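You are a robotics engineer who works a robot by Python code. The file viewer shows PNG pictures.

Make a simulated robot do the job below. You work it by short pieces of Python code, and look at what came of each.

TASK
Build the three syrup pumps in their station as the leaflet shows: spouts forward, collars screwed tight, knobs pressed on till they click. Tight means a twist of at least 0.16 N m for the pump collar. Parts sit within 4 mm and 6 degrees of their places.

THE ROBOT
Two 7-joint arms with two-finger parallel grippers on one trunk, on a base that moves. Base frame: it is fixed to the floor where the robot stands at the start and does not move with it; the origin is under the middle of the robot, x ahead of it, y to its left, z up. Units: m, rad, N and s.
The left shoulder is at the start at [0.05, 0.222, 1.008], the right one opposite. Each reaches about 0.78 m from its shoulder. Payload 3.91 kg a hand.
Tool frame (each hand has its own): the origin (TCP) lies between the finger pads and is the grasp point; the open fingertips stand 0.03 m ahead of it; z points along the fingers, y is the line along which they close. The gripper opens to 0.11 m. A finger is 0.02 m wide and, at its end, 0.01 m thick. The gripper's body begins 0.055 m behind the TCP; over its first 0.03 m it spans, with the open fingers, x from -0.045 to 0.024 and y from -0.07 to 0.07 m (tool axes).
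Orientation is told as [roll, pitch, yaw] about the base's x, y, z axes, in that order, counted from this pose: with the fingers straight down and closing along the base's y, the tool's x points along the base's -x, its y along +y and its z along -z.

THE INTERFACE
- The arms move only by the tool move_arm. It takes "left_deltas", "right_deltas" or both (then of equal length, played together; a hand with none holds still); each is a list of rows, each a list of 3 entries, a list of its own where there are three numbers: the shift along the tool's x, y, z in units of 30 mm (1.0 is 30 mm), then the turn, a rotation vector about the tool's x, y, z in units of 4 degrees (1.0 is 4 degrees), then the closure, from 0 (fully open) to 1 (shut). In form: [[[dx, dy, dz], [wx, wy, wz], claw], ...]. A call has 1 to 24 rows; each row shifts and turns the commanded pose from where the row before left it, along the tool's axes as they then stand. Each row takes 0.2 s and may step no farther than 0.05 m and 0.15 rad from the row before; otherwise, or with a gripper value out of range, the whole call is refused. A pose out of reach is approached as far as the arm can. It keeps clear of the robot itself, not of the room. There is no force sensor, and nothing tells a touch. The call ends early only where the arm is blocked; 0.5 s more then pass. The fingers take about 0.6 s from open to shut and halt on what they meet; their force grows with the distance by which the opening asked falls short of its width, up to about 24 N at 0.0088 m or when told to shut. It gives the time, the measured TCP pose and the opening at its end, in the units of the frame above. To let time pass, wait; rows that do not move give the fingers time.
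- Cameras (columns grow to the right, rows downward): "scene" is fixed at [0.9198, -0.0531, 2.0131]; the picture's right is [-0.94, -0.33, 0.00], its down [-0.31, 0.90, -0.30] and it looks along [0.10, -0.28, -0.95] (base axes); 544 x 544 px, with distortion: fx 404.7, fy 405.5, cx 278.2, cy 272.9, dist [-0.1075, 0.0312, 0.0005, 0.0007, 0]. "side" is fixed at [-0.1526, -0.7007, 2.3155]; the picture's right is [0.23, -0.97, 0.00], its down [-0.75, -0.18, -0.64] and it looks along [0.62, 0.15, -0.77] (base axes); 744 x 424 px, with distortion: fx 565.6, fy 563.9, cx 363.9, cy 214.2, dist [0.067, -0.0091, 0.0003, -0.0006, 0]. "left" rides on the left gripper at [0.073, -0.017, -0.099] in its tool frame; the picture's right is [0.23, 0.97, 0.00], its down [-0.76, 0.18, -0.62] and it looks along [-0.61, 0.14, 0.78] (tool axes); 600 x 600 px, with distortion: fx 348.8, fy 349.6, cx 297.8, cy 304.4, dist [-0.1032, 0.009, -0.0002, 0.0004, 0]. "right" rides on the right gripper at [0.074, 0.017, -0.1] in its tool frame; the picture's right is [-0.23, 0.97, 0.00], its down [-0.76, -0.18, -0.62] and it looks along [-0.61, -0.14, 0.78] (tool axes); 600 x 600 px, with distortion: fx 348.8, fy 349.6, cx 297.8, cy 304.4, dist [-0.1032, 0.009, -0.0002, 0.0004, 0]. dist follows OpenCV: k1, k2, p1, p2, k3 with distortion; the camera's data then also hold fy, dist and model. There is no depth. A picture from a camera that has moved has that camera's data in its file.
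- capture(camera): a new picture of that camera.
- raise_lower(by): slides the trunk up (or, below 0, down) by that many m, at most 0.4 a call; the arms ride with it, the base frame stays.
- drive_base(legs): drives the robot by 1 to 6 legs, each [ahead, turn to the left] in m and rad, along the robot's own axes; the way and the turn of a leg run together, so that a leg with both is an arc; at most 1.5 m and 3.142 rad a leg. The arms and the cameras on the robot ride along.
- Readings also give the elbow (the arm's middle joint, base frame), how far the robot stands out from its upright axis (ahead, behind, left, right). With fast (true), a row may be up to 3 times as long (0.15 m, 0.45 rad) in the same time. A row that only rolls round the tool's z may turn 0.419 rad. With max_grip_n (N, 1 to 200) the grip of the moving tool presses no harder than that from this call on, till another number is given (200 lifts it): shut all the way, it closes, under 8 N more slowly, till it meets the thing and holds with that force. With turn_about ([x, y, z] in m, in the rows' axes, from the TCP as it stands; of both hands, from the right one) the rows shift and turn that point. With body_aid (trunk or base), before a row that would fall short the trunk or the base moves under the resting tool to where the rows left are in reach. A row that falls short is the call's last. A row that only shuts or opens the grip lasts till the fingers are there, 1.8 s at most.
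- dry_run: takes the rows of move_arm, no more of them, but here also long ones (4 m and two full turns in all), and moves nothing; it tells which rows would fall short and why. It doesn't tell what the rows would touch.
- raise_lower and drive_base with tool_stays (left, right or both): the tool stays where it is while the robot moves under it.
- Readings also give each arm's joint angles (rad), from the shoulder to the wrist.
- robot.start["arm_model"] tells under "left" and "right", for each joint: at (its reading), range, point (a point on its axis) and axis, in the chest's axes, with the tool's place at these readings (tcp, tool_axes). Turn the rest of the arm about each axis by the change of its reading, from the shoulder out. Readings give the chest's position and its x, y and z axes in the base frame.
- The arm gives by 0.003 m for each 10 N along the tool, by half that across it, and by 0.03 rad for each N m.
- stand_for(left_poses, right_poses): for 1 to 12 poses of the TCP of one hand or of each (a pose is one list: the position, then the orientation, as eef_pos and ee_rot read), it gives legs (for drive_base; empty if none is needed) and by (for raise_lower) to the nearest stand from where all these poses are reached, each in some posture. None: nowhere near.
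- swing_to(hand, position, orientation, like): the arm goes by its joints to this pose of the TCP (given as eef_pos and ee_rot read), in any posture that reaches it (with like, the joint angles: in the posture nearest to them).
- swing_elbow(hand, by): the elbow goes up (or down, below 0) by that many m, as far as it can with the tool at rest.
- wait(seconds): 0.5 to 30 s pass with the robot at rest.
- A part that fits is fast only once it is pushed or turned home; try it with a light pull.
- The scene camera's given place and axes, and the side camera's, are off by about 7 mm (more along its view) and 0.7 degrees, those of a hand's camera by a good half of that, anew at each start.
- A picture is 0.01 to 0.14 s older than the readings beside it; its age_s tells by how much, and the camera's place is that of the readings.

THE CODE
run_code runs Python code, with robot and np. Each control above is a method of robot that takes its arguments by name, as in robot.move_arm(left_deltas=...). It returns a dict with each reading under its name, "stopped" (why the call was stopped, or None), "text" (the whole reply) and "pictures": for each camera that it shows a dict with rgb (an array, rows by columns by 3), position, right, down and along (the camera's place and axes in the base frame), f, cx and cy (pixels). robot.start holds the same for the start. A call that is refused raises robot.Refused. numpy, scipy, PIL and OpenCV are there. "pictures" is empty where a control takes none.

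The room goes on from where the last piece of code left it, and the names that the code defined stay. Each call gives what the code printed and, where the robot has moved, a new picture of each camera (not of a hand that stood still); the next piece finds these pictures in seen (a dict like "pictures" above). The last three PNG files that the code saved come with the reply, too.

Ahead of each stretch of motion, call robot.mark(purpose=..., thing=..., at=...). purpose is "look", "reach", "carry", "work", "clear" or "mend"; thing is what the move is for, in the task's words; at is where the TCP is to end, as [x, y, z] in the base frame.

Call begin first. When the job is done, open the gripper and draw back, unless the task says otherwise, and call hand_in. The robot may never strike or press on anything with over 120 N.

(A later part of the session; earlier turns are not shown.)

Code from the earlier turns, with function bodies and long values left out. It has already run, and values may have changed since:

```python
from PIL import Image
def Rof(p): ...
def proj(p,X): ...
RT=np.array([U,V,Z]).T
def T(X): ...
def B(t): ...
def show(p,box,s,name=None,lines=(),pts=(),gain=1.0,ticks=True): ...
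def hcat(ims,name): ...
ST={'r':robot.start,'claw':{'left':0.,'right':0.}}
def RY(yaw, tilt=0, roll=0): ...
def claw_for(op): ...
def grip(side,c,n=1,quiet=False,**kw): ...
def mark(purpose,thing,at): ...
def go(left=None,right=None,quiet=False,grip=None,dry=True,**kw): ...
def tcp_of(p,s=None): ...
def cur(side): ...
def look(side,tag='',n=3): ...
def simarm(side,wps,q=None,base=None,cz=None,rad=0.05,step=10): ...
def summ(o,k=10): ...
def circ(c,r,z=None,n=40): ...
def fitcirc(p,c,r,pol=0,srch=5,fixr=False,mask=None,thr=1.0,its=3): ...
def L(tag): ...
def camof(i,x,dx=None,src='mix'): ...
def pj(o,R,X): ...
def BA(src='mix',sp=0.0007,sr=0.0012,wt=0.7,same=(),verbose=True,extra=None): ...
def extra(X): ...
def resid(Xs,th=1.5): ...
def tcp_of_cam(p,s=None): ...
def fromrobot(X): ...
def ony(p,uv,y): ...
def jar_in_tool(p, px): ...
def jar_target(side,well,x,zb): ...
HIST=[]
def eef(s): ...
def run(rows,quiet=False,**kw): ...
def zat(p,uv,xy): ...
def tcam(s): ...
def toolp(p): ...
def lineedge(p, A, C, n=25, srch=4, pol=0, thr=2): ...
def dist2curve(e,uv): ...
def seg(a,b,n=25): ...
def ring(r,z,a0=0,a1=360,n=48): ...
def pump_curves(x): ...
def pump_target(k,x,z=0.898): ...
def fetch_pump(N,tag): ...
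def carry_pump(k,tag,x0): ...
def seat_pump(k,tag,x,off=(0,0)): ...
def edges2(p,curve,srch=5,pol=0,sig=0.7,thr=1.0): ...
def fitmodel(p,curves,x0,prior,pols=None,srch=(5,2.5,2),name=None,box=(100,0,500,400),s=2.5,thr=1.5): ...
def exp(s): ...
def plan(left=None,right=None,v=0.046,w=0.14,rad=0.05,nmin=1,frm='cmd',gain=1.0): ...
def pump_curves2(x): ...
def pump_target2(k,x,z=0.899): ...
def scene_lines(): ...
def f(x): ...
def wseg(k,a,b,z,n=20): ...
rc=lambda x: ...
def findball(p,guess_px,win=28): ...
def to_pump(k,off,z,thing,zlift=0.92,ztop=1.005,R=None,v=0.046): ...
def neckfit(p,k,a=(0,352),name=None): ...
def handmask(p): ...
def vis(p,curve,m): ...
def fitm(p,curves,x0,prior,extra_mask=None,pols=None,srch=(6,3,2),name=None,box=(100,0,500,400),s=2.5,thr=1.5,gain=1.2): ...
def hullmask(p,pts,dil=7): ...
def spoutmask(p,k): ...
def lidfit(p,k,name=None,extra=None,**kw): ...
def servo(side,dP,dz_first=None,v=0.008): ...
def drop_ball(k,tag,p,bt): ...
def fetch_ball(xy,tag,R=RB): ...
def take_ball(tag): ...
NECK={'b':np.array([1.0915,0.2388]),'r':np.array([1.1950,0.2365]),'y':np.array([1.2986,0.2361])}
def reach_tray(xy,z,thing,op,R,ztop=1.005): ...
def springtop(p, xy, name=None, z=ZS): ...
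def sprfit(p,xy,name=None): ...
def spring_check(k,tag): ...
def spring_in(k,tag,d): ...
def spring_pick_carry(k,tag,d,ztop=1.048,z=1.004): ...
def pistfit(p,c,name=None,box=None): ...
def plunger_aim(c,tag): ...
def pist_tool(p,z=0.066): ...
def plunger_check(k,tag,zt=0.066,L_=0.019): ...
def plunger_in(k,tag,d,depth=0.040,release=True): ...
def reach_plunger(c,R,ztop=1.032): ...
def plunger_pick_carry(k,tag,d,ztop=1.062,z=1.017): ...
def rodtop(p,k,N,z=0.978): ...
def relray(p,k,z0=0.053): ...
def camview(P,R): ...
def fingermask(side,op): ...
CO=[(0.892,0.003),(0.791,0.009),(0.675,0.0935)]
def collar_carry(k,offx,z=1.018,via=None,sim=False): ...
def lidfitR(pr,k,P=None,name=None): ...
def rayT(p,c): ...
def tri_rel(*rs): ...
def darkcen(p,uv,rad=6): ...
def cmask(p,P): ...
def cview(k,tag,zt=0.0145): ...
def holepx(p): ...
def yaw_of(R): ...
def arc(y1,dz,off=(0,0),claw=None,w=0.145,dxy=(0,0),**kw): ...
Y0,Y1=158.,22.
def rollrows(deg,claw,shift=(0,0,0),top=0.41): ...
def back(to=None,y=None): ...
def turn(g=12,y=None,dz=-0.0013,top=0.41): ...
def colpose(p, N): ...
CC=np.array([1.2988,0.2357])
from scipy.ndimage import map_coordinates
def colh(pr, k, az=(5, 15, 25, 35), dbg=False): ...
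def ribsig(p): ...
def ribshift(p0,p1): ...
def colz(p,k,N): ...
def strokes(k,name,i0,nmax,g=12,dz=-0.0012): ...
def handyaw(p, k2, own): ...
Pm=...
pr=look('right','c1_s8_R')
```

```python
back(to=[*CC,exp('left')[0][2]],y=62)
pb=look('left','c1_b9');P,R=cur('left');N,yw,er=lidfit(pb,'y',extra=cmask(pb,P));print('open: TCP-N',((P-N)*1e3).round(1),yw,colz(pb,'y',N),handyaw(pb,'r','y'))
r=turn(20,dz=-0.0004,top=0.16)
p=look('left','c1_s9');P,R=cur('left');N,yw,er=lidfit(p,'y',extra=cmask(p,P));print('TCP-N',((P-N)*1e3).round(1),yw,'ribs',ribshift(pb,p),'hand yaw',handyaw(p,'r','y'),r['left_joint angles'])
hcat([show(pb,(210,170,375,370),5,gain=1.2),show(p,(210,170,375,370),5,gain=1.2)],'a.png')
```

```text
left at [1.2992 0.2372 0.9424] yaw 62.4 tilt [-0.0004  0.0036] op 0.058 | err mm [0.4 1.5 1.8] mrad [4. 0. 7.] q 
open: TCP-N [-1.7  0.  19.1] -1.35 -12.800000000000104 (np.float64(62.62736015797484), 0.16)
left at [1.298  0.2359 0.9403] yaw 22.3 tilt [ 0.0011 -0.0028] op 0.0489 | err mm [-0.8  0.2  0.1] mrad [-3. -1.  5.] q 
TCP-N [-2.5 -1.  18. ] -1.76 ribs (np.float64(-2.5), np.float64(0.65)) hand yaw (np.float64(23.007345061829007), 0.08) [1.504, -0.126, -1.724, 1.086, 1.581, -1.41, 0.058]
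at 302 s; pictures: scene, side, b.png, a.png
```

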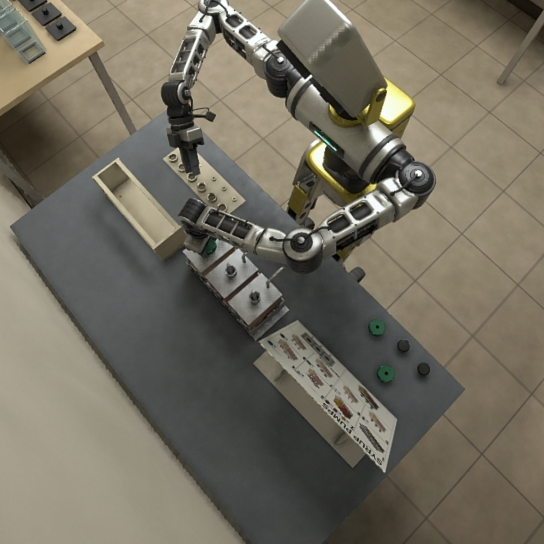

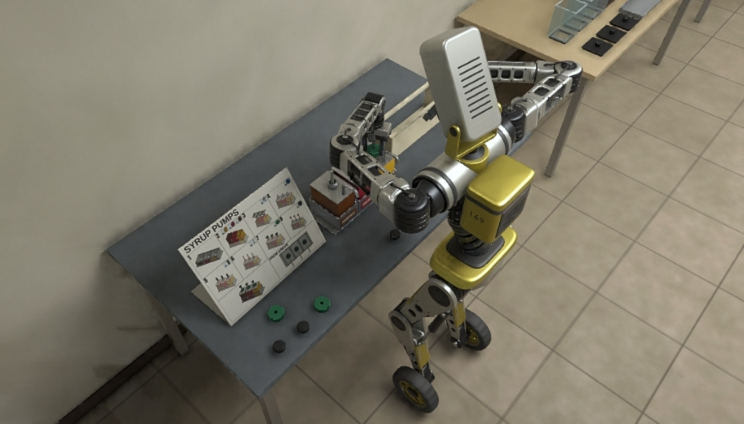

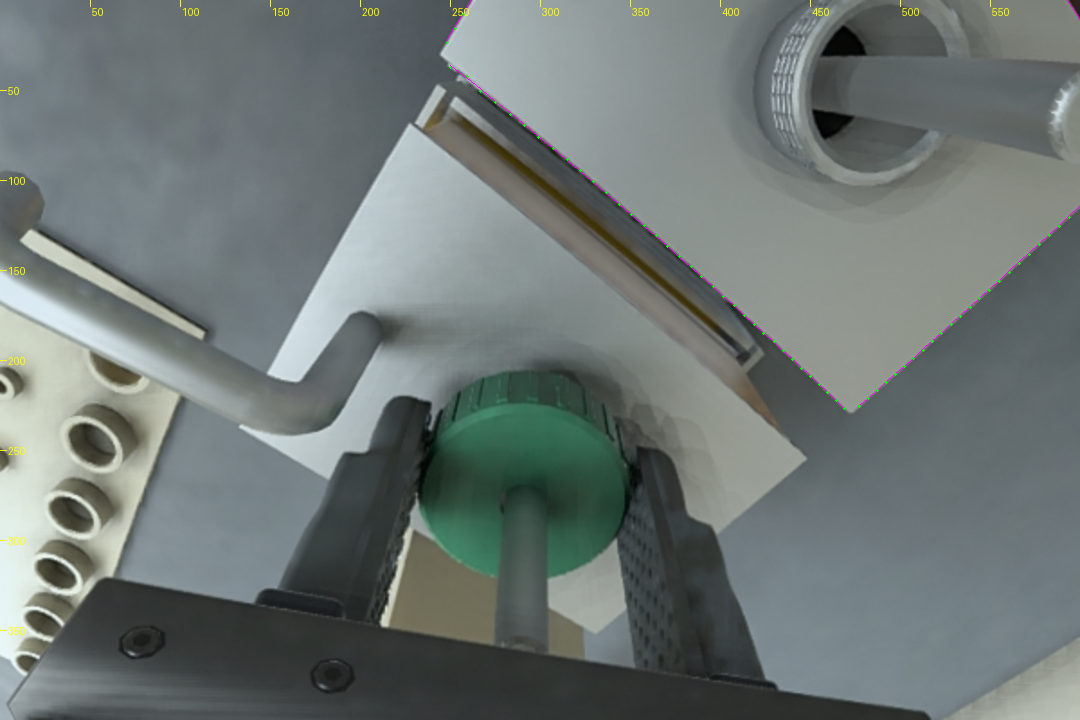

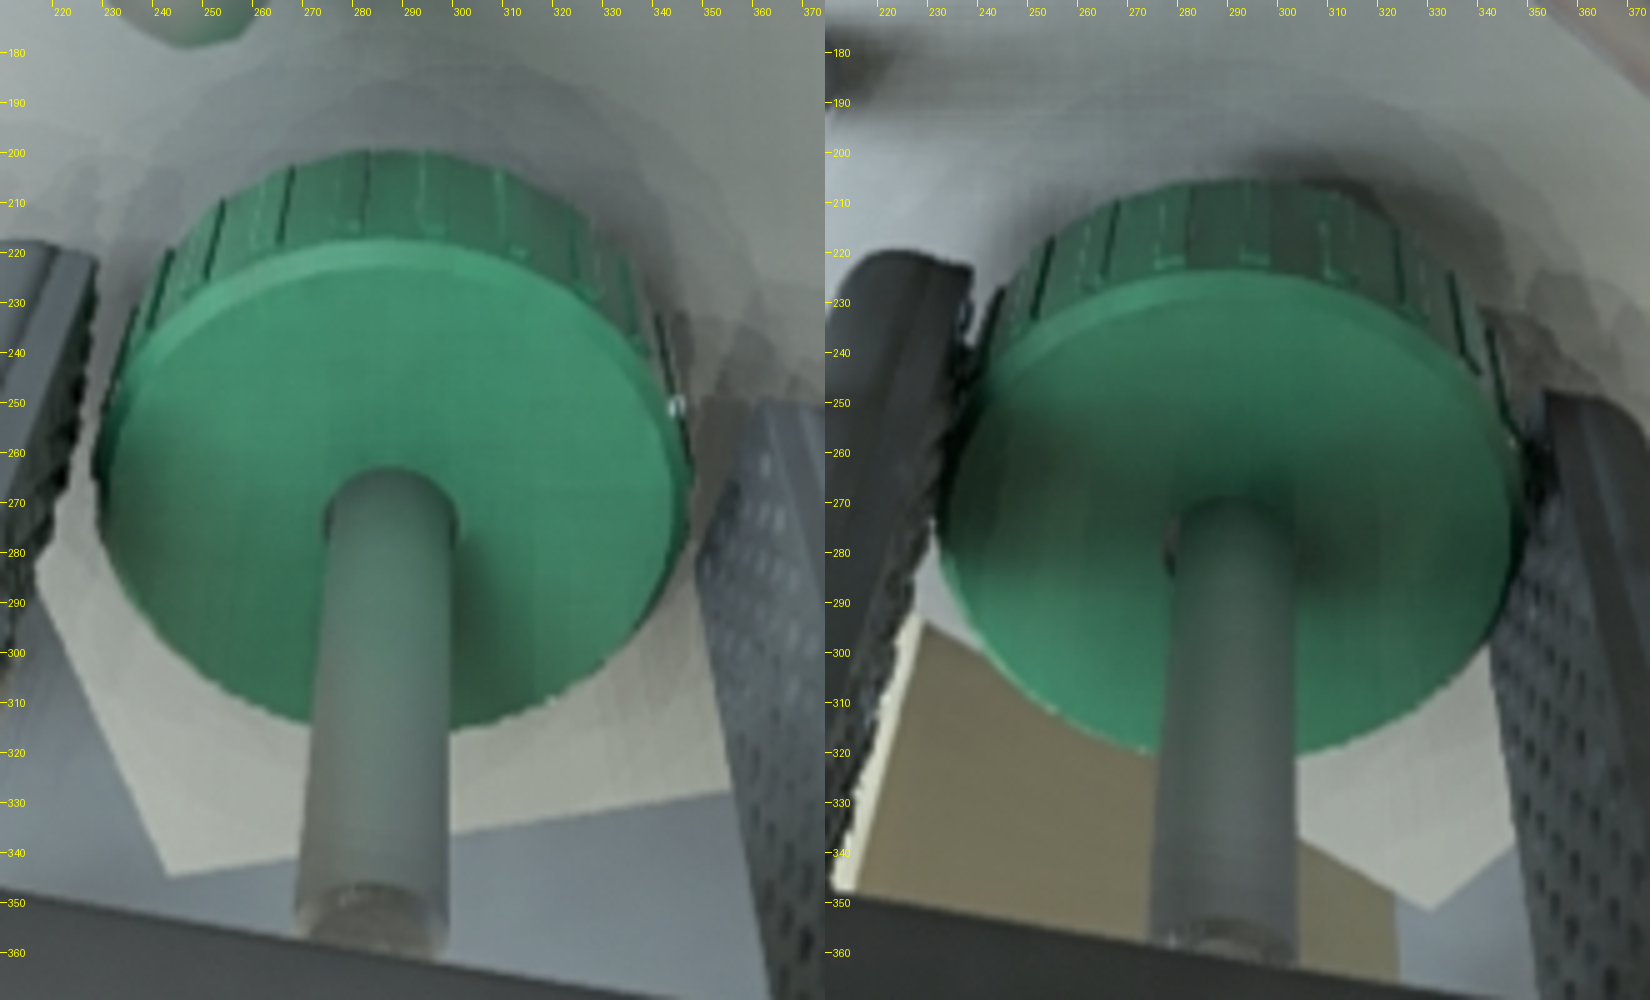

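```python
p=L('c1_pre')
for j in (1,2):
    c,r_,e,n=fitcirc(p,[*CO[j],0.779],0.0055,pol=1,srch=10);print(c,r_,e)
c2=fitcirc(p,[*CO[1],0.779],0.0055,pol=1,srch=10)[0]-[0.0007,0.001,0]
def leave_to(c,z,R,op,thing,zt,sim=False,ztop=1.028,via=None):
    P,R0_=exp('left')
    wp=[([P[0],P[1],ztop],None,claw_for(op))]+(via if via is not None else [([1.04,0.135,ztop],RY(55)),([0.92,0.075,0.95],R)])+[([c[0],c[1]+0.004,z+0.045],R),([c[0],c[1],z],R)]
    if sim: summ(simarm('left',wp,step=20,rad=0.05),5);return
    mark('reach',thing,[c[0],c[1],zt]);go(left=wp,rad=[0.02]+[0.06]*(len(wp)-3)+[0.03])
leave_to(c2,0.828,RY(80),0.075,'pump collar',0.793,sim=True)
```

```text
[0.7914 0.0111 0.779 ] 0.005535145530520838 0.04918490816582365
[0.6757 0.0958 0.779 ] 0.00534205986826301 0.06399972090280308
[1.2998 0.2367 0.9405] elb [1.0372 0.1249 1.1759] leaf 0.254 q [ 1.5  -0.13 -1.72  1.09  1.58 -1.41  0.06]  
[1.2993 0.2362 0.9843] elb [1.033  0.1267 1.1991] leaf 0.267 q [ 1.58 -0.11 -1.67  1.12  1.63 -1.48  0.07]  
[1.2736 0.2259 1.0249] elb [1.001  0.1304 1.2221] leaf 0.273 q [ 1.65 -0.   -1.63  1.28  1.67 -1.54  0.12]  
[1.1694 0.1854 1.028 ] elb [0.8886 0.1183 1.2295] leaf 0.267 q [ 1.69  0.38 -1.64  1.77  1.67 -1.52  0.51]  
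[1.0542 0.14   1.0248] elb [0.778  0.0571 1.2271] leaf 0.275 q [ 1.71  0.81 -1.67  2.14  1.65 -1.52  0.74]  
[0.98  0.105 0.989] elb [ 0.7181 -0.013   1.2074] leaf 0.268 q [ 1.65  1.12 -1.74  2.32  1.53 -1.47  0.82]  
[0.9188 0.0747 0.9498] elb [ 0.6863 -0.0877  1.1936] leaf 0.273 q [ 1.57  1.39 -1.83  2.38  1.38 -1.4   0.86]  
[0.8554 0.0446 0.9115] elb [ 0.676  -0.1627  1.1921] leaf 0.279 q [ 1.49  1.64 -1.91  2.36  1.26 -1.27  0.61]  
[0.806  0.021  0.8788] elb [ 0.6783 -0.204   1.1969] leaf 0.282 q [ 1.42  1.78 -1.98  2.27  1.21 -1.13  0.41]  
[0.7907 0.0121 0.8505] elb [ 0.6782 -0.2026  1.1972] leaf 0.276 q [ 1.38  1.77 -2.06  2.2   1.17 -1.02  0.38]  
[0.7907 0.0101 0.828 ] elb [ 0.6767 -0.1881  1.1942] leaf 0.267 q [ 1.36  1.72 -2.11  2.16  1.12 -0.94  0.43]
at 302 s; pictures: none, as the robot has not moved
```

```python
mark('clear','pump collar',[1.2988,0.2357,1.02])
grip('left',claw_for(0.062),quiet=True)
leave_to(c2,0.828,RY(80),0.075,'pump collar',0.793)
def collar_aim(c0,tag):
    p=look('left',tag+'_pre');P,R=cur('left')
    c,r,e,n=fitcirc(p,[c0[0],c0[1],0.7793],0.0055,pol=1,srch=12);print('TCP',P,'hole',c,r,e,n,'diff',((c-P)*1e3).round(1))
    show(p,(180,120,420,340),3.5,'a.png',lines=[circ(c,r),circ(c,0.0246),circ(c,0.0246,0.76)],gain=1.3);return c-P
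d=collar_aim(c2,'c2')
pr=look('right','y_done_R');show(pr,(270,20,600,240),4.5,'b.png',gain=1.2)
```

```text
left at [1.2985 0.2367 0.9402] yaw 22.3 tilt [ 0.0004 -0.0009] op 0.0619 | err mm [-0.3  1.  -0. ] mrad [-1. -0.  5.] q 
left at [0.7898 0.0121 0.8271] yaw 79.8 tilt [ 0.0013 -0.0043] op 0.0749 | err mm [-0.9  2.  -0.9] mrad [-4. -1. -4.] q [1.285, 1.712, -2.033, 2.159, 1.136, -0.948, 0.422]
TCP [0.7901 0.0129 0.8285] hole [0.7913 0.0103 0.7793] 0.0054913772247725205 0.03378973680559245 73 diff [  1.2  -2.6 -49.2]
at 307 s; pictures: scene, left, side, a.png, b.png
```

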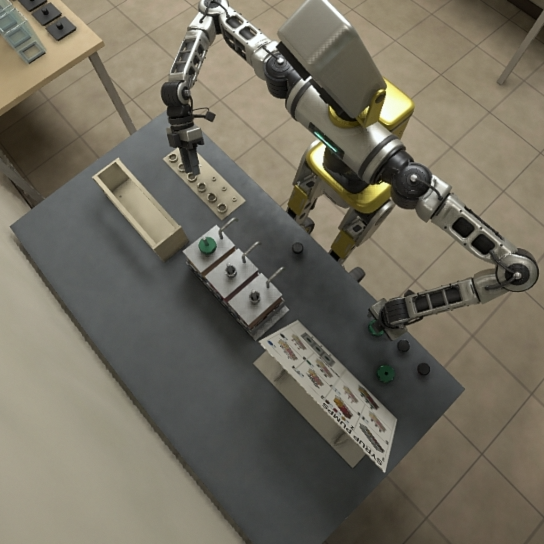

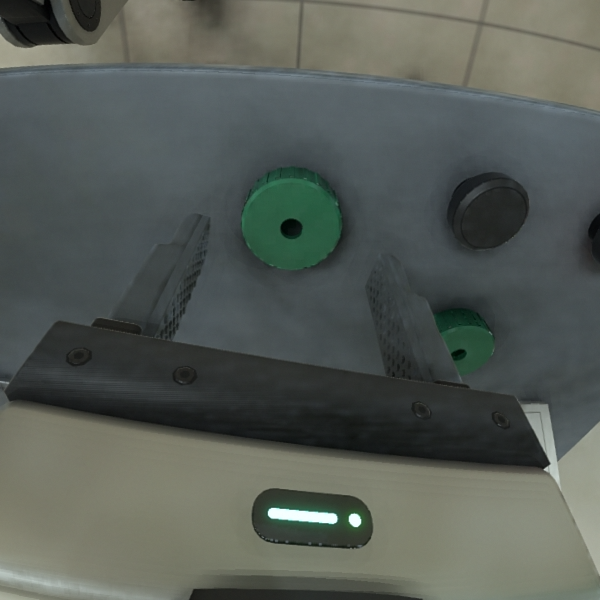

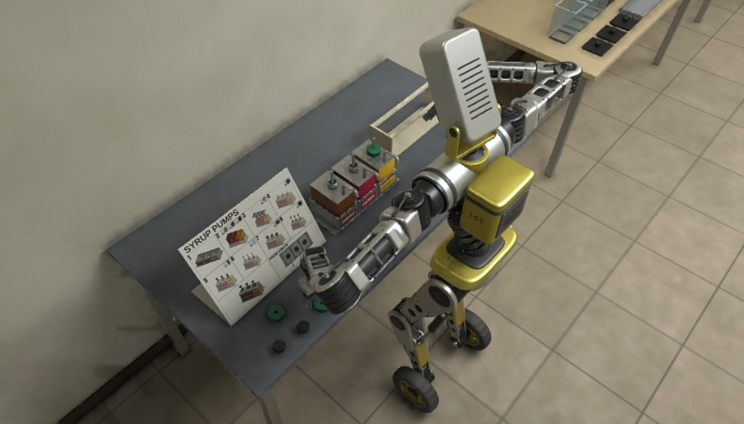

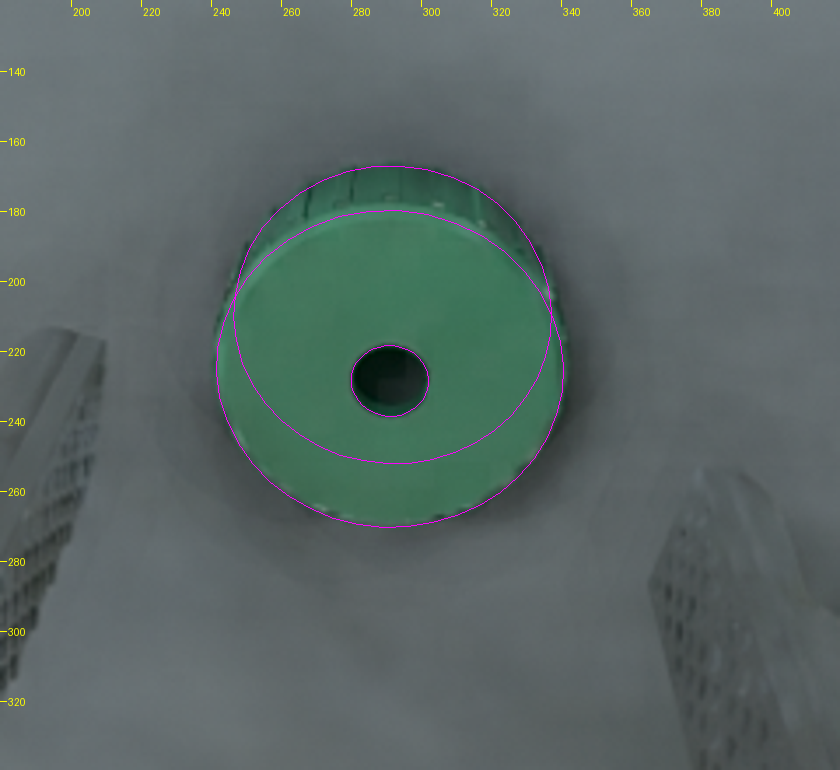

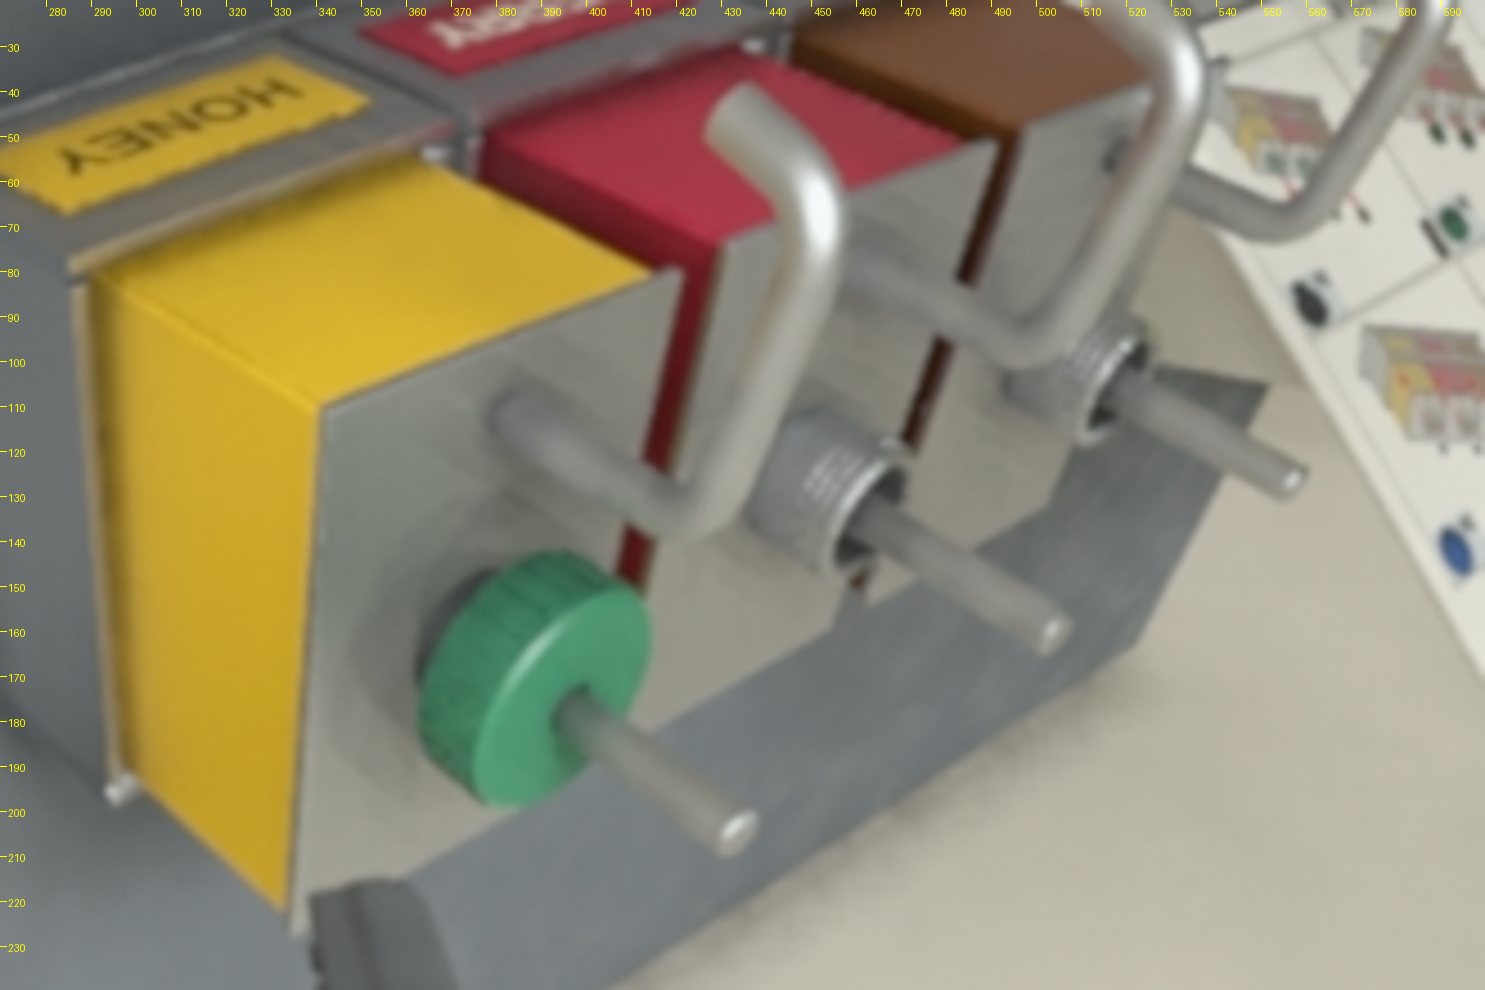

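```python
def collar_pick(d,tag):
    P,R=cur('left');Pe,_=eef('left');z=(P[2]+Pe[2])/2
    servo('left',[d[0],d[1],0.7935-z],v=0.014)
    r=grip('left',1.0,max_grip_n=12);assert 0.047<r['left_opening']<0.052
    p=look('left',tag+'_grip');P,R=cur('left');Pe,_=eef('left');zt=(P[2]+Pe[2])/2-0.7800
    c,r_,e,n=fitcirc(p,P+R@[0,0,zt],0.0055,pol=1,srch=8);off=R.T@(c-P);print('hole r',r_,e,'off tool',off*1e3,'px',proj(p,B(c)))
    return off
off=collar_pick((0.0009,-0.0019),'c2')
p1=L('c1_grip');print(proj(p1,B([0.8911,0.0063,0.78])))
VIA=[([0.92,0.075,0.95],RY(100)),([1.04,0.135,1.037],RY(125))]
collar_carry('r',off[0],via=VIA)
def collar_over(k,tag,off):
    p=look('left',tag+'_above');pr=look('right',tag+'_above_R');P,R=cur('left')
    N,yw,er=lidfit(p,k,name='b.png',extra=cmask(p,P));c,r_,e,n=fitcirc(p,P+R@off,0.0055,pol=0,srch=2)
    print('N',N,yw,er,'hole-N mm',((c-N)*1e3).round(1),r_,e)
    u=proj(pr,B([*NECK[k],0.975]))[0].round().astype(int);show(pr,(u[0]-60,u[1]-55,min(u[0]+60,600),u[1]+55),7,'a.png',gain=1.2)
    return c-N
dd=collar_over('r','c2',off)
```

```text
left at [0.7912 0.0084 0.7942] yaw 79.8 tilt [ 0.0013 -0.0043] op 0.0749 | err mm [-0.4  0.1  0.5] mrad [-4. -1. -3.] q 
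left at [0.7911 0.0081 0.7941] yaw 79.8 tilt [ 0.0013 -0.0043] op 0.0485 | err mm [-0.5 -0.1  0.4] mrad [-4. -1. -3.] q [1.22, 1.62, -2.096, 2.084, 1.059, -0.829, 0.506]
hole r 0.005563839724739101 0.029642081901521886 off tool [-1.3795 -0.0417 14.1122] px [[291.0502 274.5385]]
[[291.1704 273.1657]]
left at [1.1965 0.2354 1.0179] yaw 158.3 tilt [ 0.0059 -0.0013] op 0.0485 | err mm [ 0.3 -0.5 -0.1] mrad [-1. -6.  5.] q [1.649, 0.237, -1.642, 1.477, 1.655, -1.52, 2.447]
N [1.196  0.2382 0.9238] -0.47 0.09 hole-N mm [ 0.1 -1.6 80.7] 0.00566678623916708 0.054814692131499934
at 313 s; pictures: scene, left, side, b.png, a.png
```

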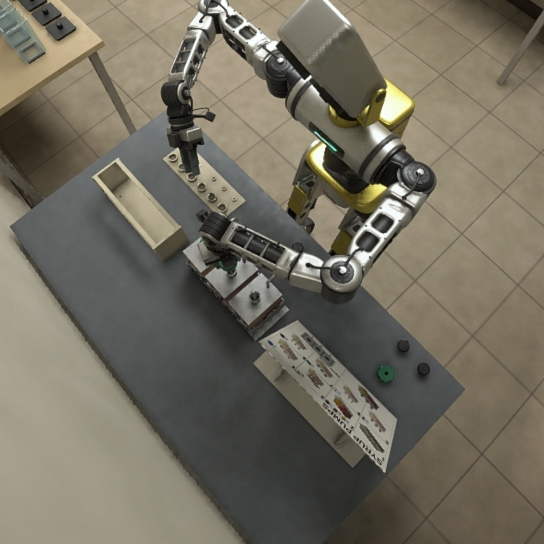

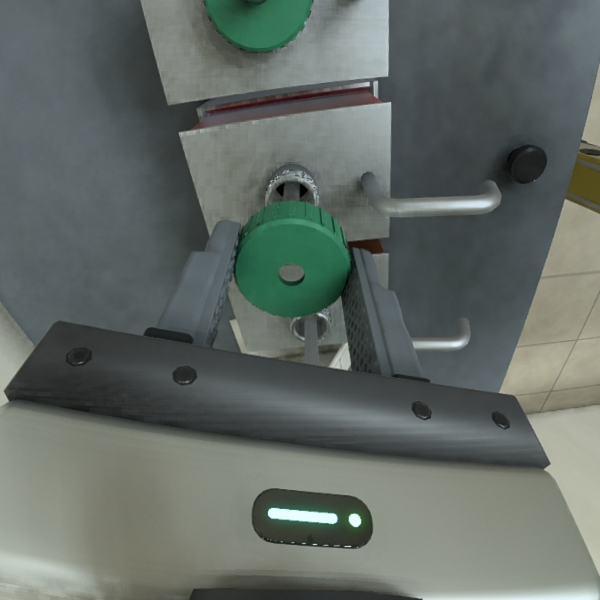

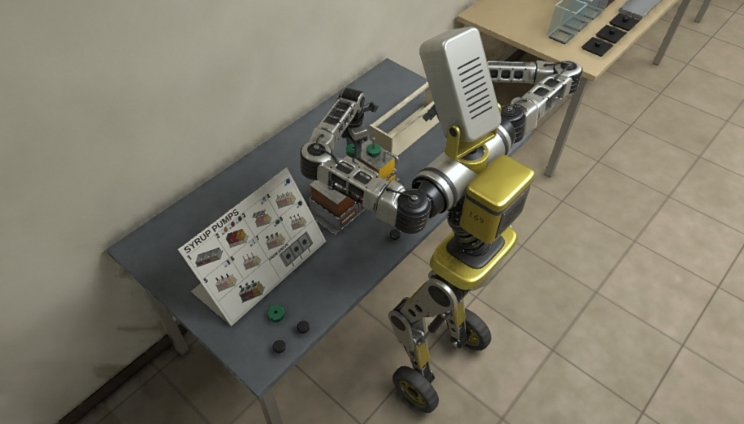

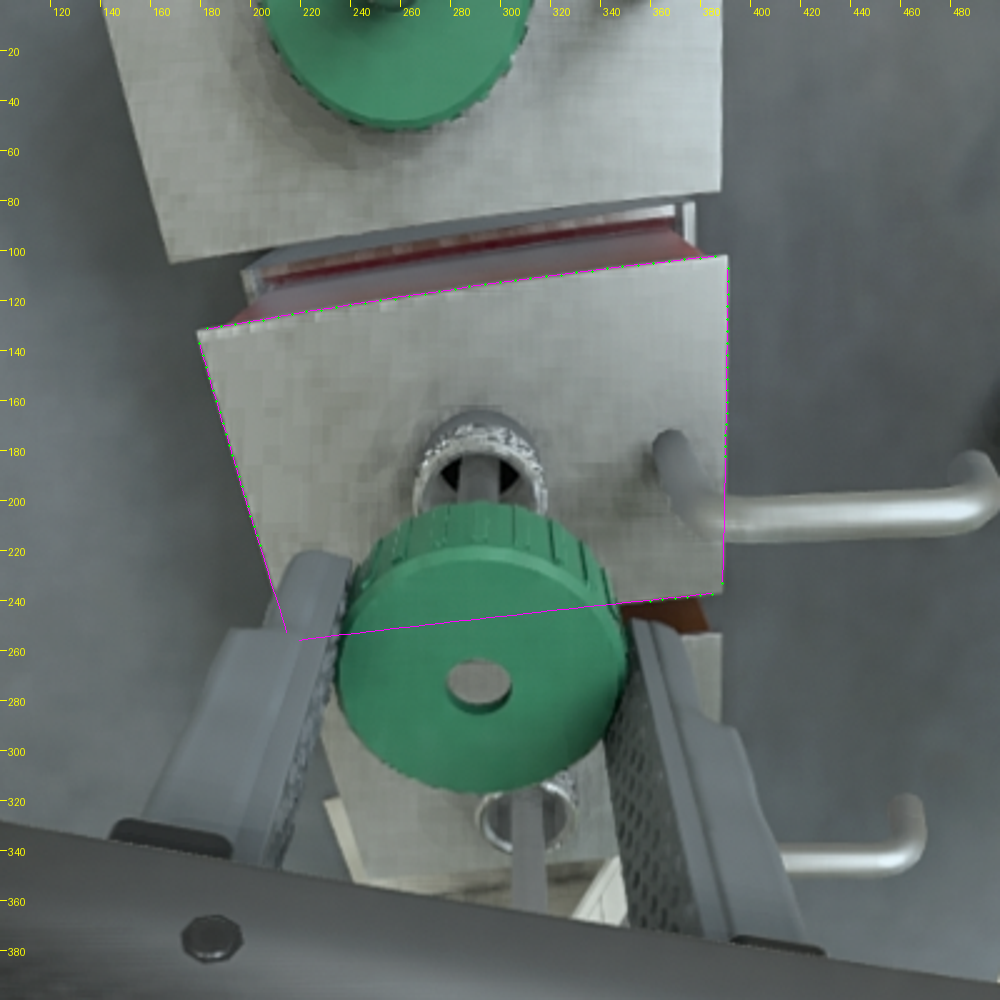

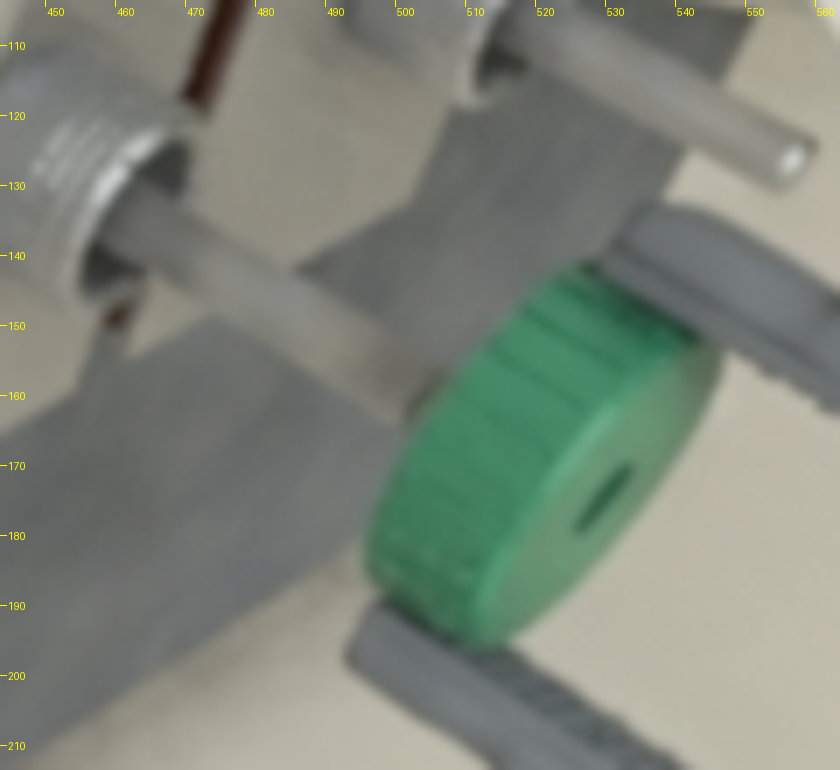

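```python
mark('carry','pump collar',[1.196,0.2375,0.951])
servo('left',[0.0,0.0016,-0.041],dz_first=-0.010,v=0.011)
p,pr,P,R,N=cview('r','c2_rod');print('hole-N',((P+R@off-N)*1e3).round(1))
```

```text
left at [1.1951 0.2371 0.9769] yaw 158.2 tilt [ 0.0041 -0.0006] op 0.0485 | err mm [-1.2 -0.4 -0.1] mrad [-1. -4.  3.] q 
TCP-N mm [ 0.6 -0.6 53.8] N [1.1961 0.2383 0.9224] -0.39 0.11
hole-N [-0.6 -0.  39.7]
at 314 s; pictures: scene, left, side, a.png
```

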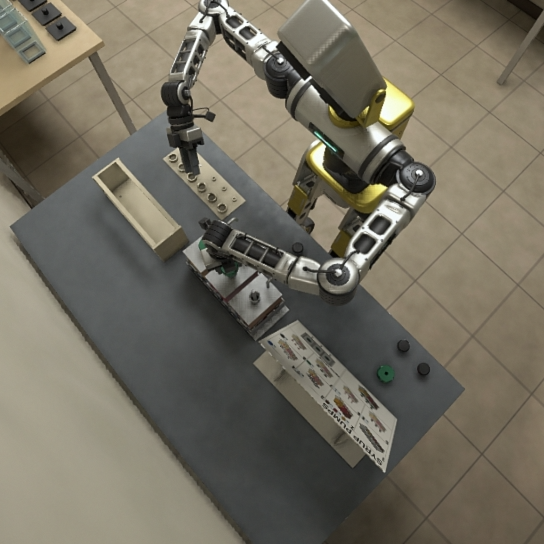

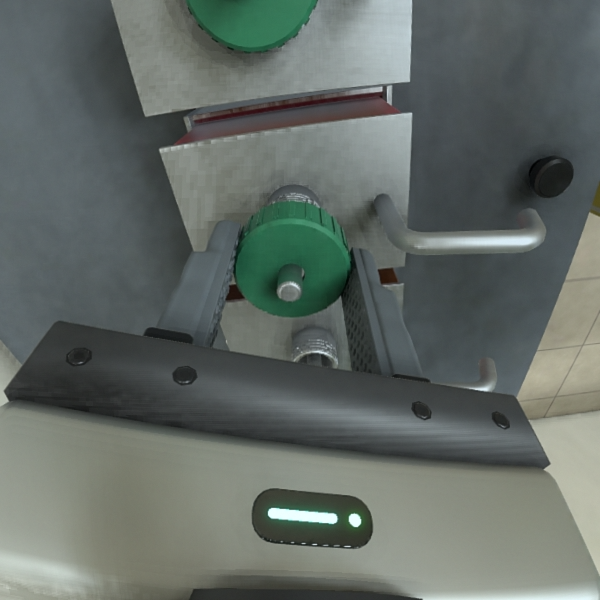

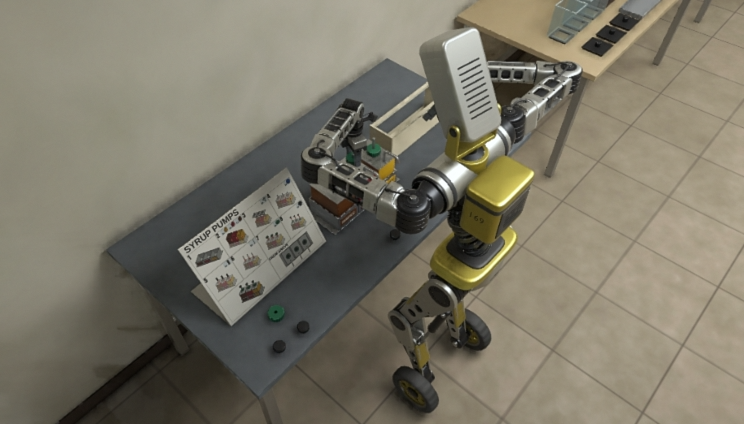

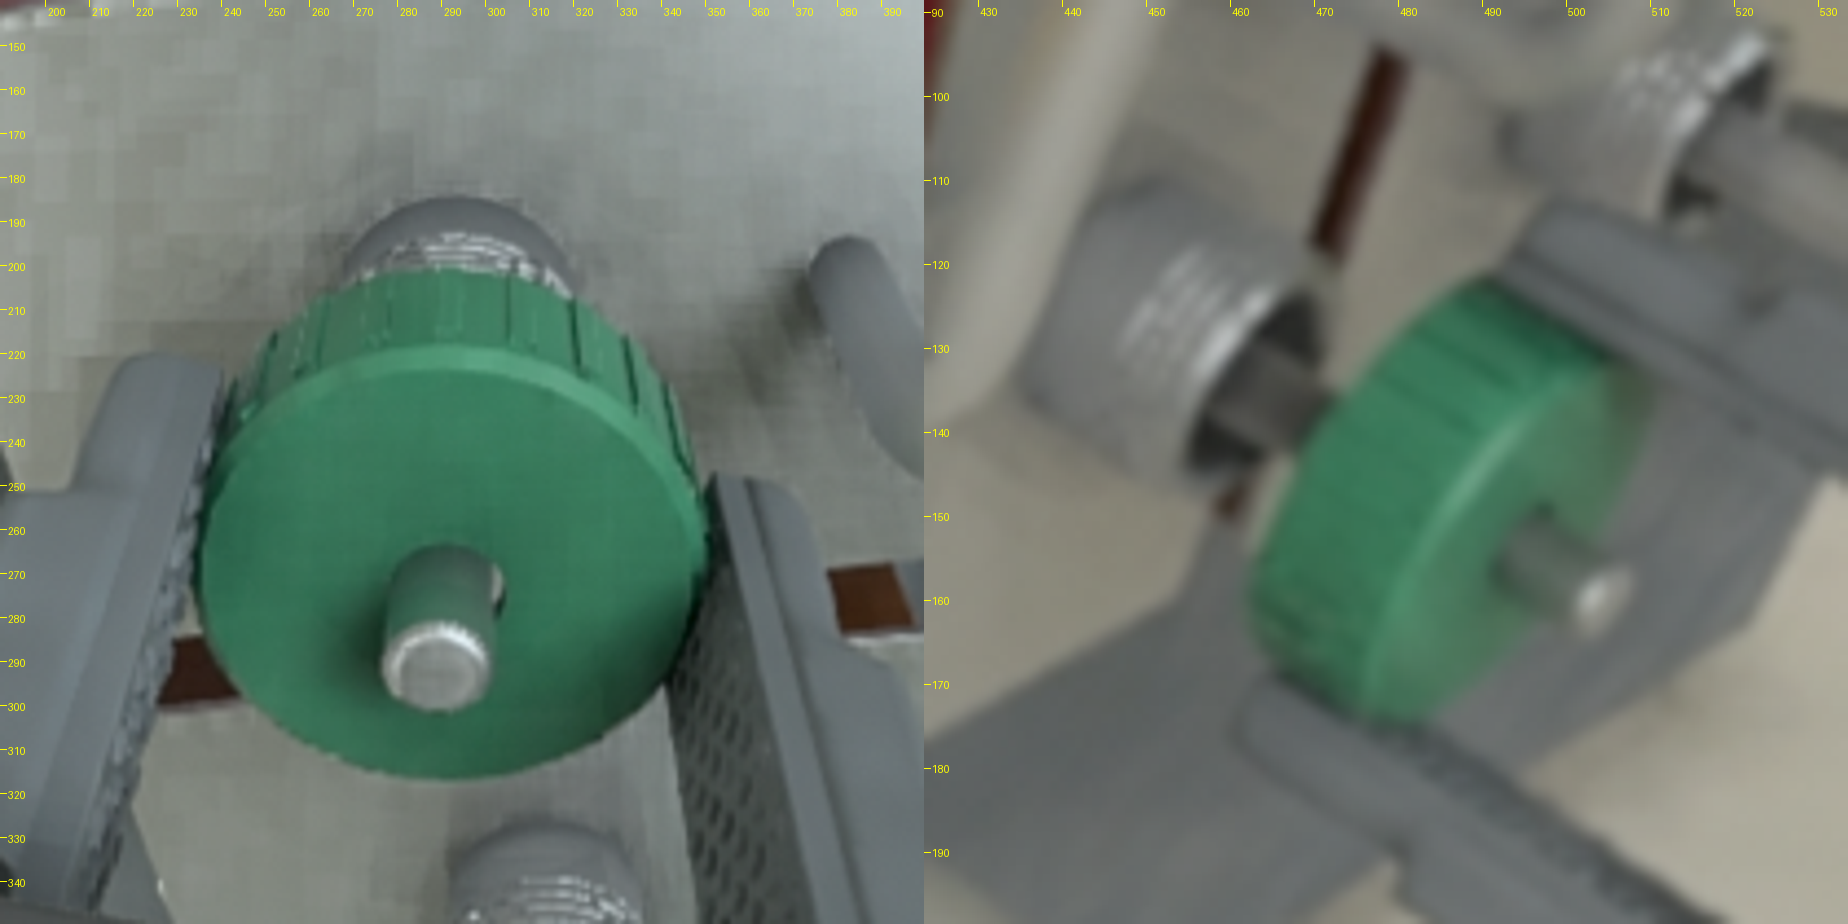

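```python
def collar_start(k,name,d,off):
    global CC
    servo('left',[d[0],d[1],-(d[2]-0.0158)-0.002],v=0.010)
    p=look('left',name+'_d1');P,R=cur('left');N,yw,er=lidfit(p,k,extra=cmask(p,P));h=colz(p,k,N);print('landed: hole-N',((P+R@off-N)*1e3).round(1),'rim',round(h,1))
    if h>-3.5: return False
    Pe,Re=exp('left');CC=(Pe+Re@[off[0],0,0])[:2]
    mark('work','pump collar',[*CC,0.942])
    arc(Y1,-0.0006,off=(off[0],0),quiet=True)
    back(to=[*CC,exp('left')[0][2]])
    return state(k,name+'_b2')
def state(k,tag):
    p=look('left',tag);P,R=cur('left');N,yw,er=lidfit(p,k,extra=cmask(p,P));h=colz(p,k,N)
    print(f'== {tag}: rim {h:.1f} lid yaw {yw} TCP-N',((P-N)*1e3).round(1));return h,yw,P-N,p
o=collar_start('r','c2',(0.0004,0.0,0.0397),off)
show(o[3],(190,140,400,350),4,'a.png',gain=1.2)
```

```text
left at [1.1974 0.2383 0.9526] yaw 158.2 tilt [ 0.0033 -0.0024] op 0.0485 | err mm [0.7 0.7 1.5] mrad [-2. -3.  3.] q 
landed: hole-N [-0.3  4.  15. ] rim -1.9
Traceback (most recent call last):
  File "code140", line 15, in <module>
    show(o[3],(190,140,400,350),4,'a.png',gain=1.2)
         ~^^^
TypeError: 'bool' object is not subscriptable
at 315 s; pictures: scene, left, side
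```

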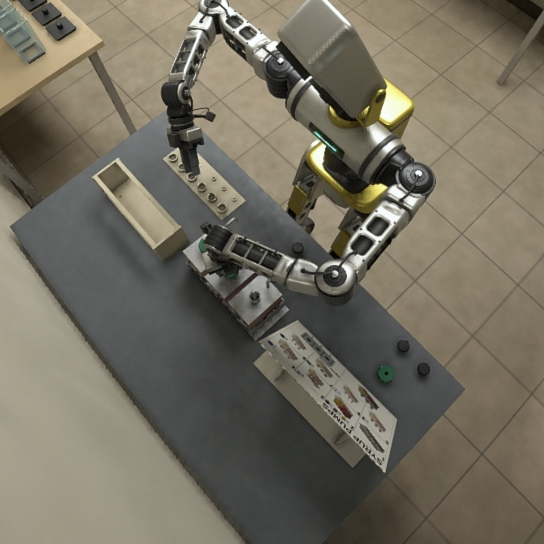

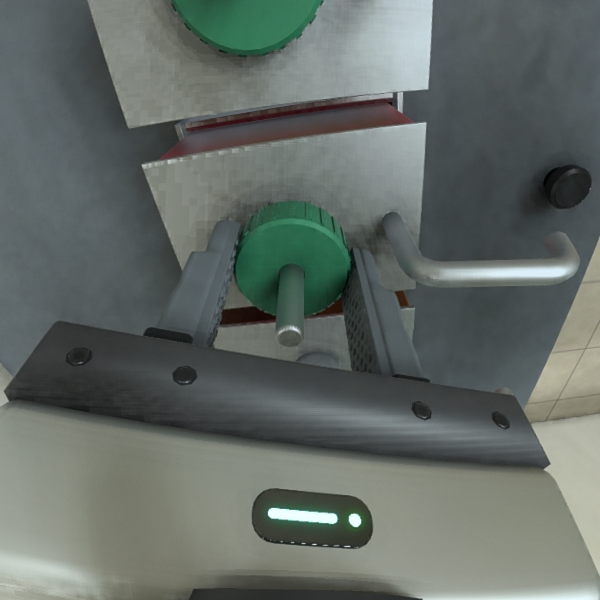

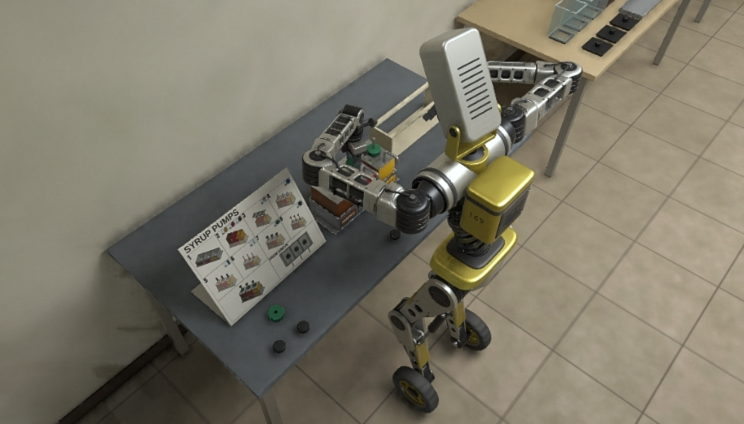

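```python
p=L('c2_d1');P,R=cur('left')
N,yw,er=lidfit(p,'r',extra=cmask(p,P),name='b.png');print(P,N,yw,er)
NECK0=dict(NECK)
NECK['r']=(1.196,0.2382)
N,yw,er=lidfit(p,'r',extra=cmask(p,P),name='a.png',srch=(4,2.5,2));print(N,yw,er,((P+R@off-N)*1e3).round(1),colz(p,'r',N))
```

```text
[1.1976 0.2397 0.9532] [1.1967 0.2362 0.9241] -0.12 0.23
[1.1967 0.2402 0.9239] -0.1 0.11 [-0.3  0.1 15.2] -4.000000000000156
at 315 s; pictures: b.png, a.png
```

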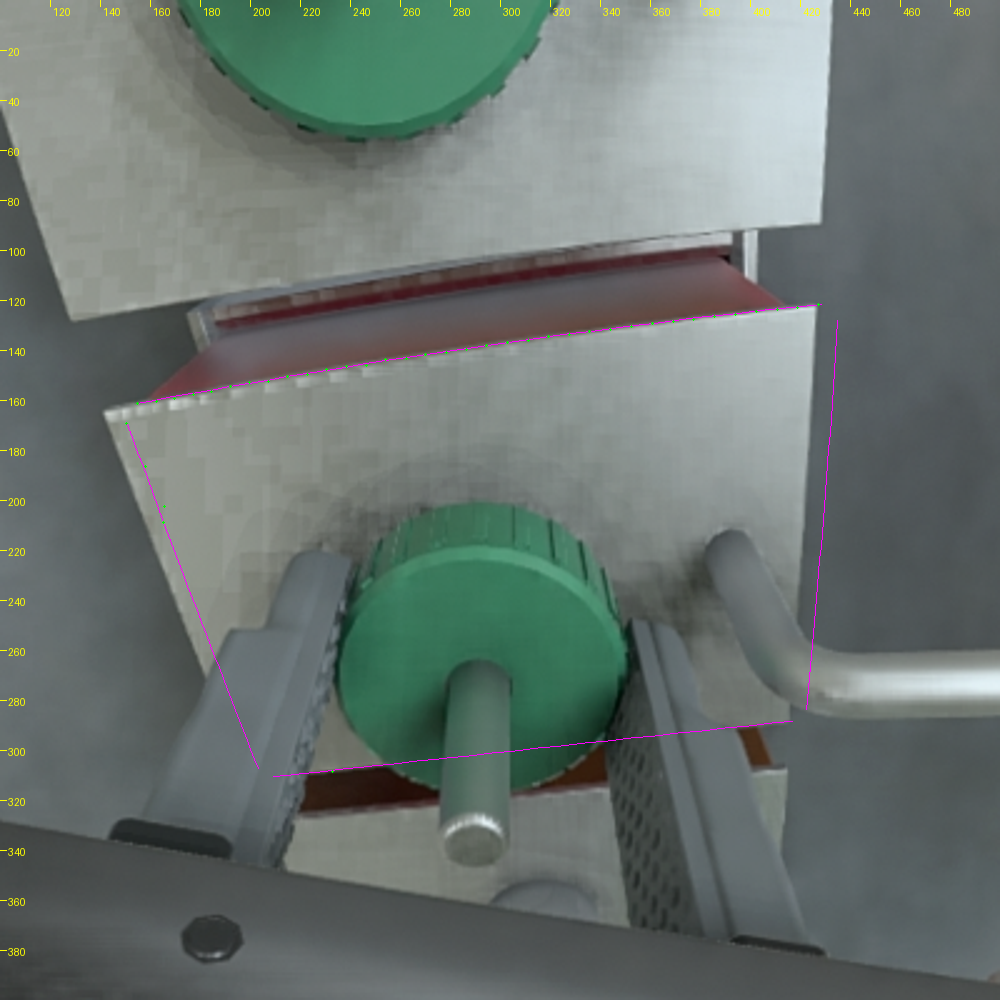

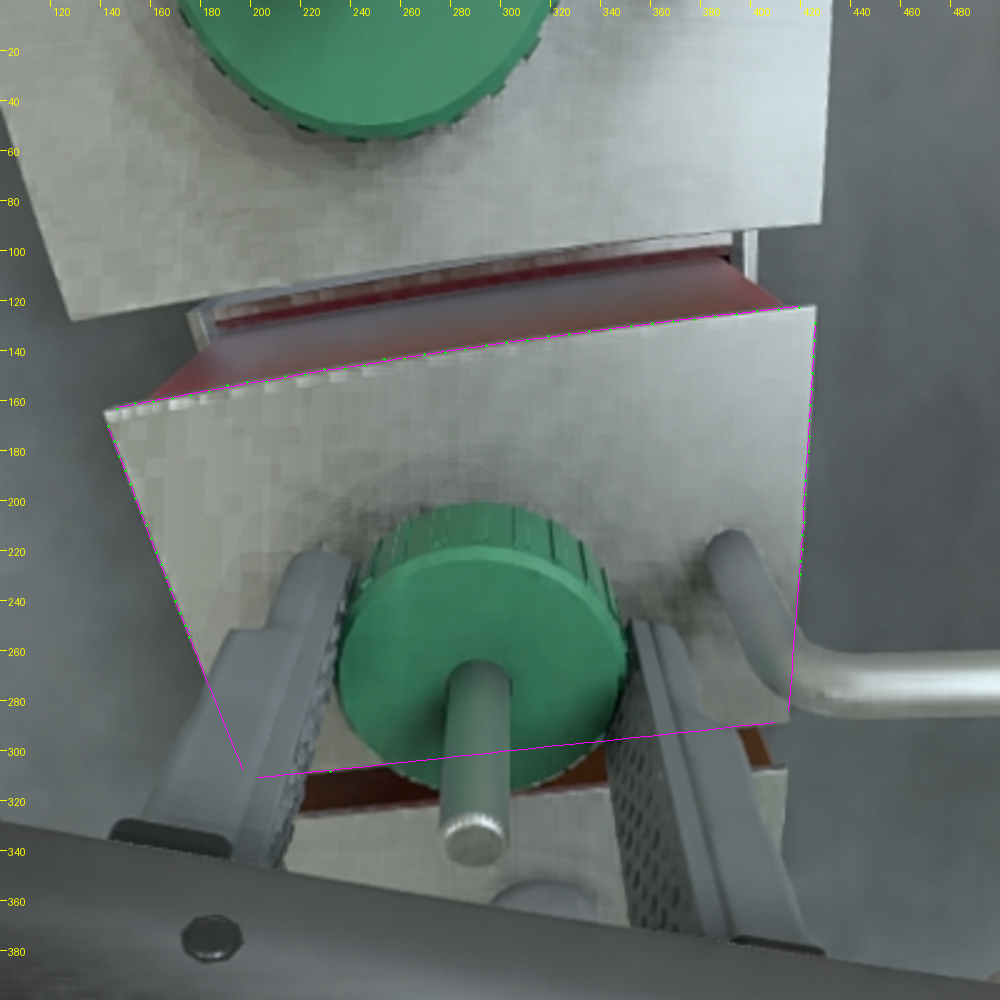

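```python
def lidfit2(p,k,P,off=(0,0,0),R=None,**kw):
    old=NECK[k];NECK[k]=tuple((P+(np.zeros(3) if R is None else R@np.array(off)))[:2])
    try: return lidfit(p,k,extra=cmask(p,P),**kw)
    finally: NECK[k]=old
def state(k,tag):
    p=look('left',tag);P,R=cur('left');N,yw,er=lidfit2(p,k,P);h=colz(p,k,N)
    print(f'== {tag}: rim {h:.1f} lid yaw {yw} ({er}) TCP-N',((P-N)*1e3).round(1));return h,yw,P-N,p
def first_stroke(k,name,off):
    global CC
    Pe,Re=exp('left');CC=(Pe+Re@[off[0],0,0])[:2]
    mark('work','pump collar',[*CC,0.942])
    arc(Y1,-0.0008,off=(off[0],0),quiet=True)
    back(to=[*CC,exp('left')[0][2]])
    return state(k,name+'_b2')
o=first_stroke('r','c2',off)
show(o[3],(190,140,400,350),4,'a.png',gain=1.2)
```

```text
left at [1.1936 0.238  0.9504] yaw 22.3 tilt [0.0009 0.0004] op 0.0482 | err mm [-0.5  0.4  0.1] mrad [ 0. -1.  4.] q 
left at [1.1958 0.2382 0.9521] yaw 158.2 tilt [-0.0035 -0.0007] op 0.0584 | err mm [0.4 0.1 1.8] mrad [-1.  4.  3.] q 
== c2_b2: rim -5.0 lid yaw -0.6 (0.1) TCP-N [ 1.4 -0.9 29.4]
at 322 s; pictures: scene, left, side, a.png
```

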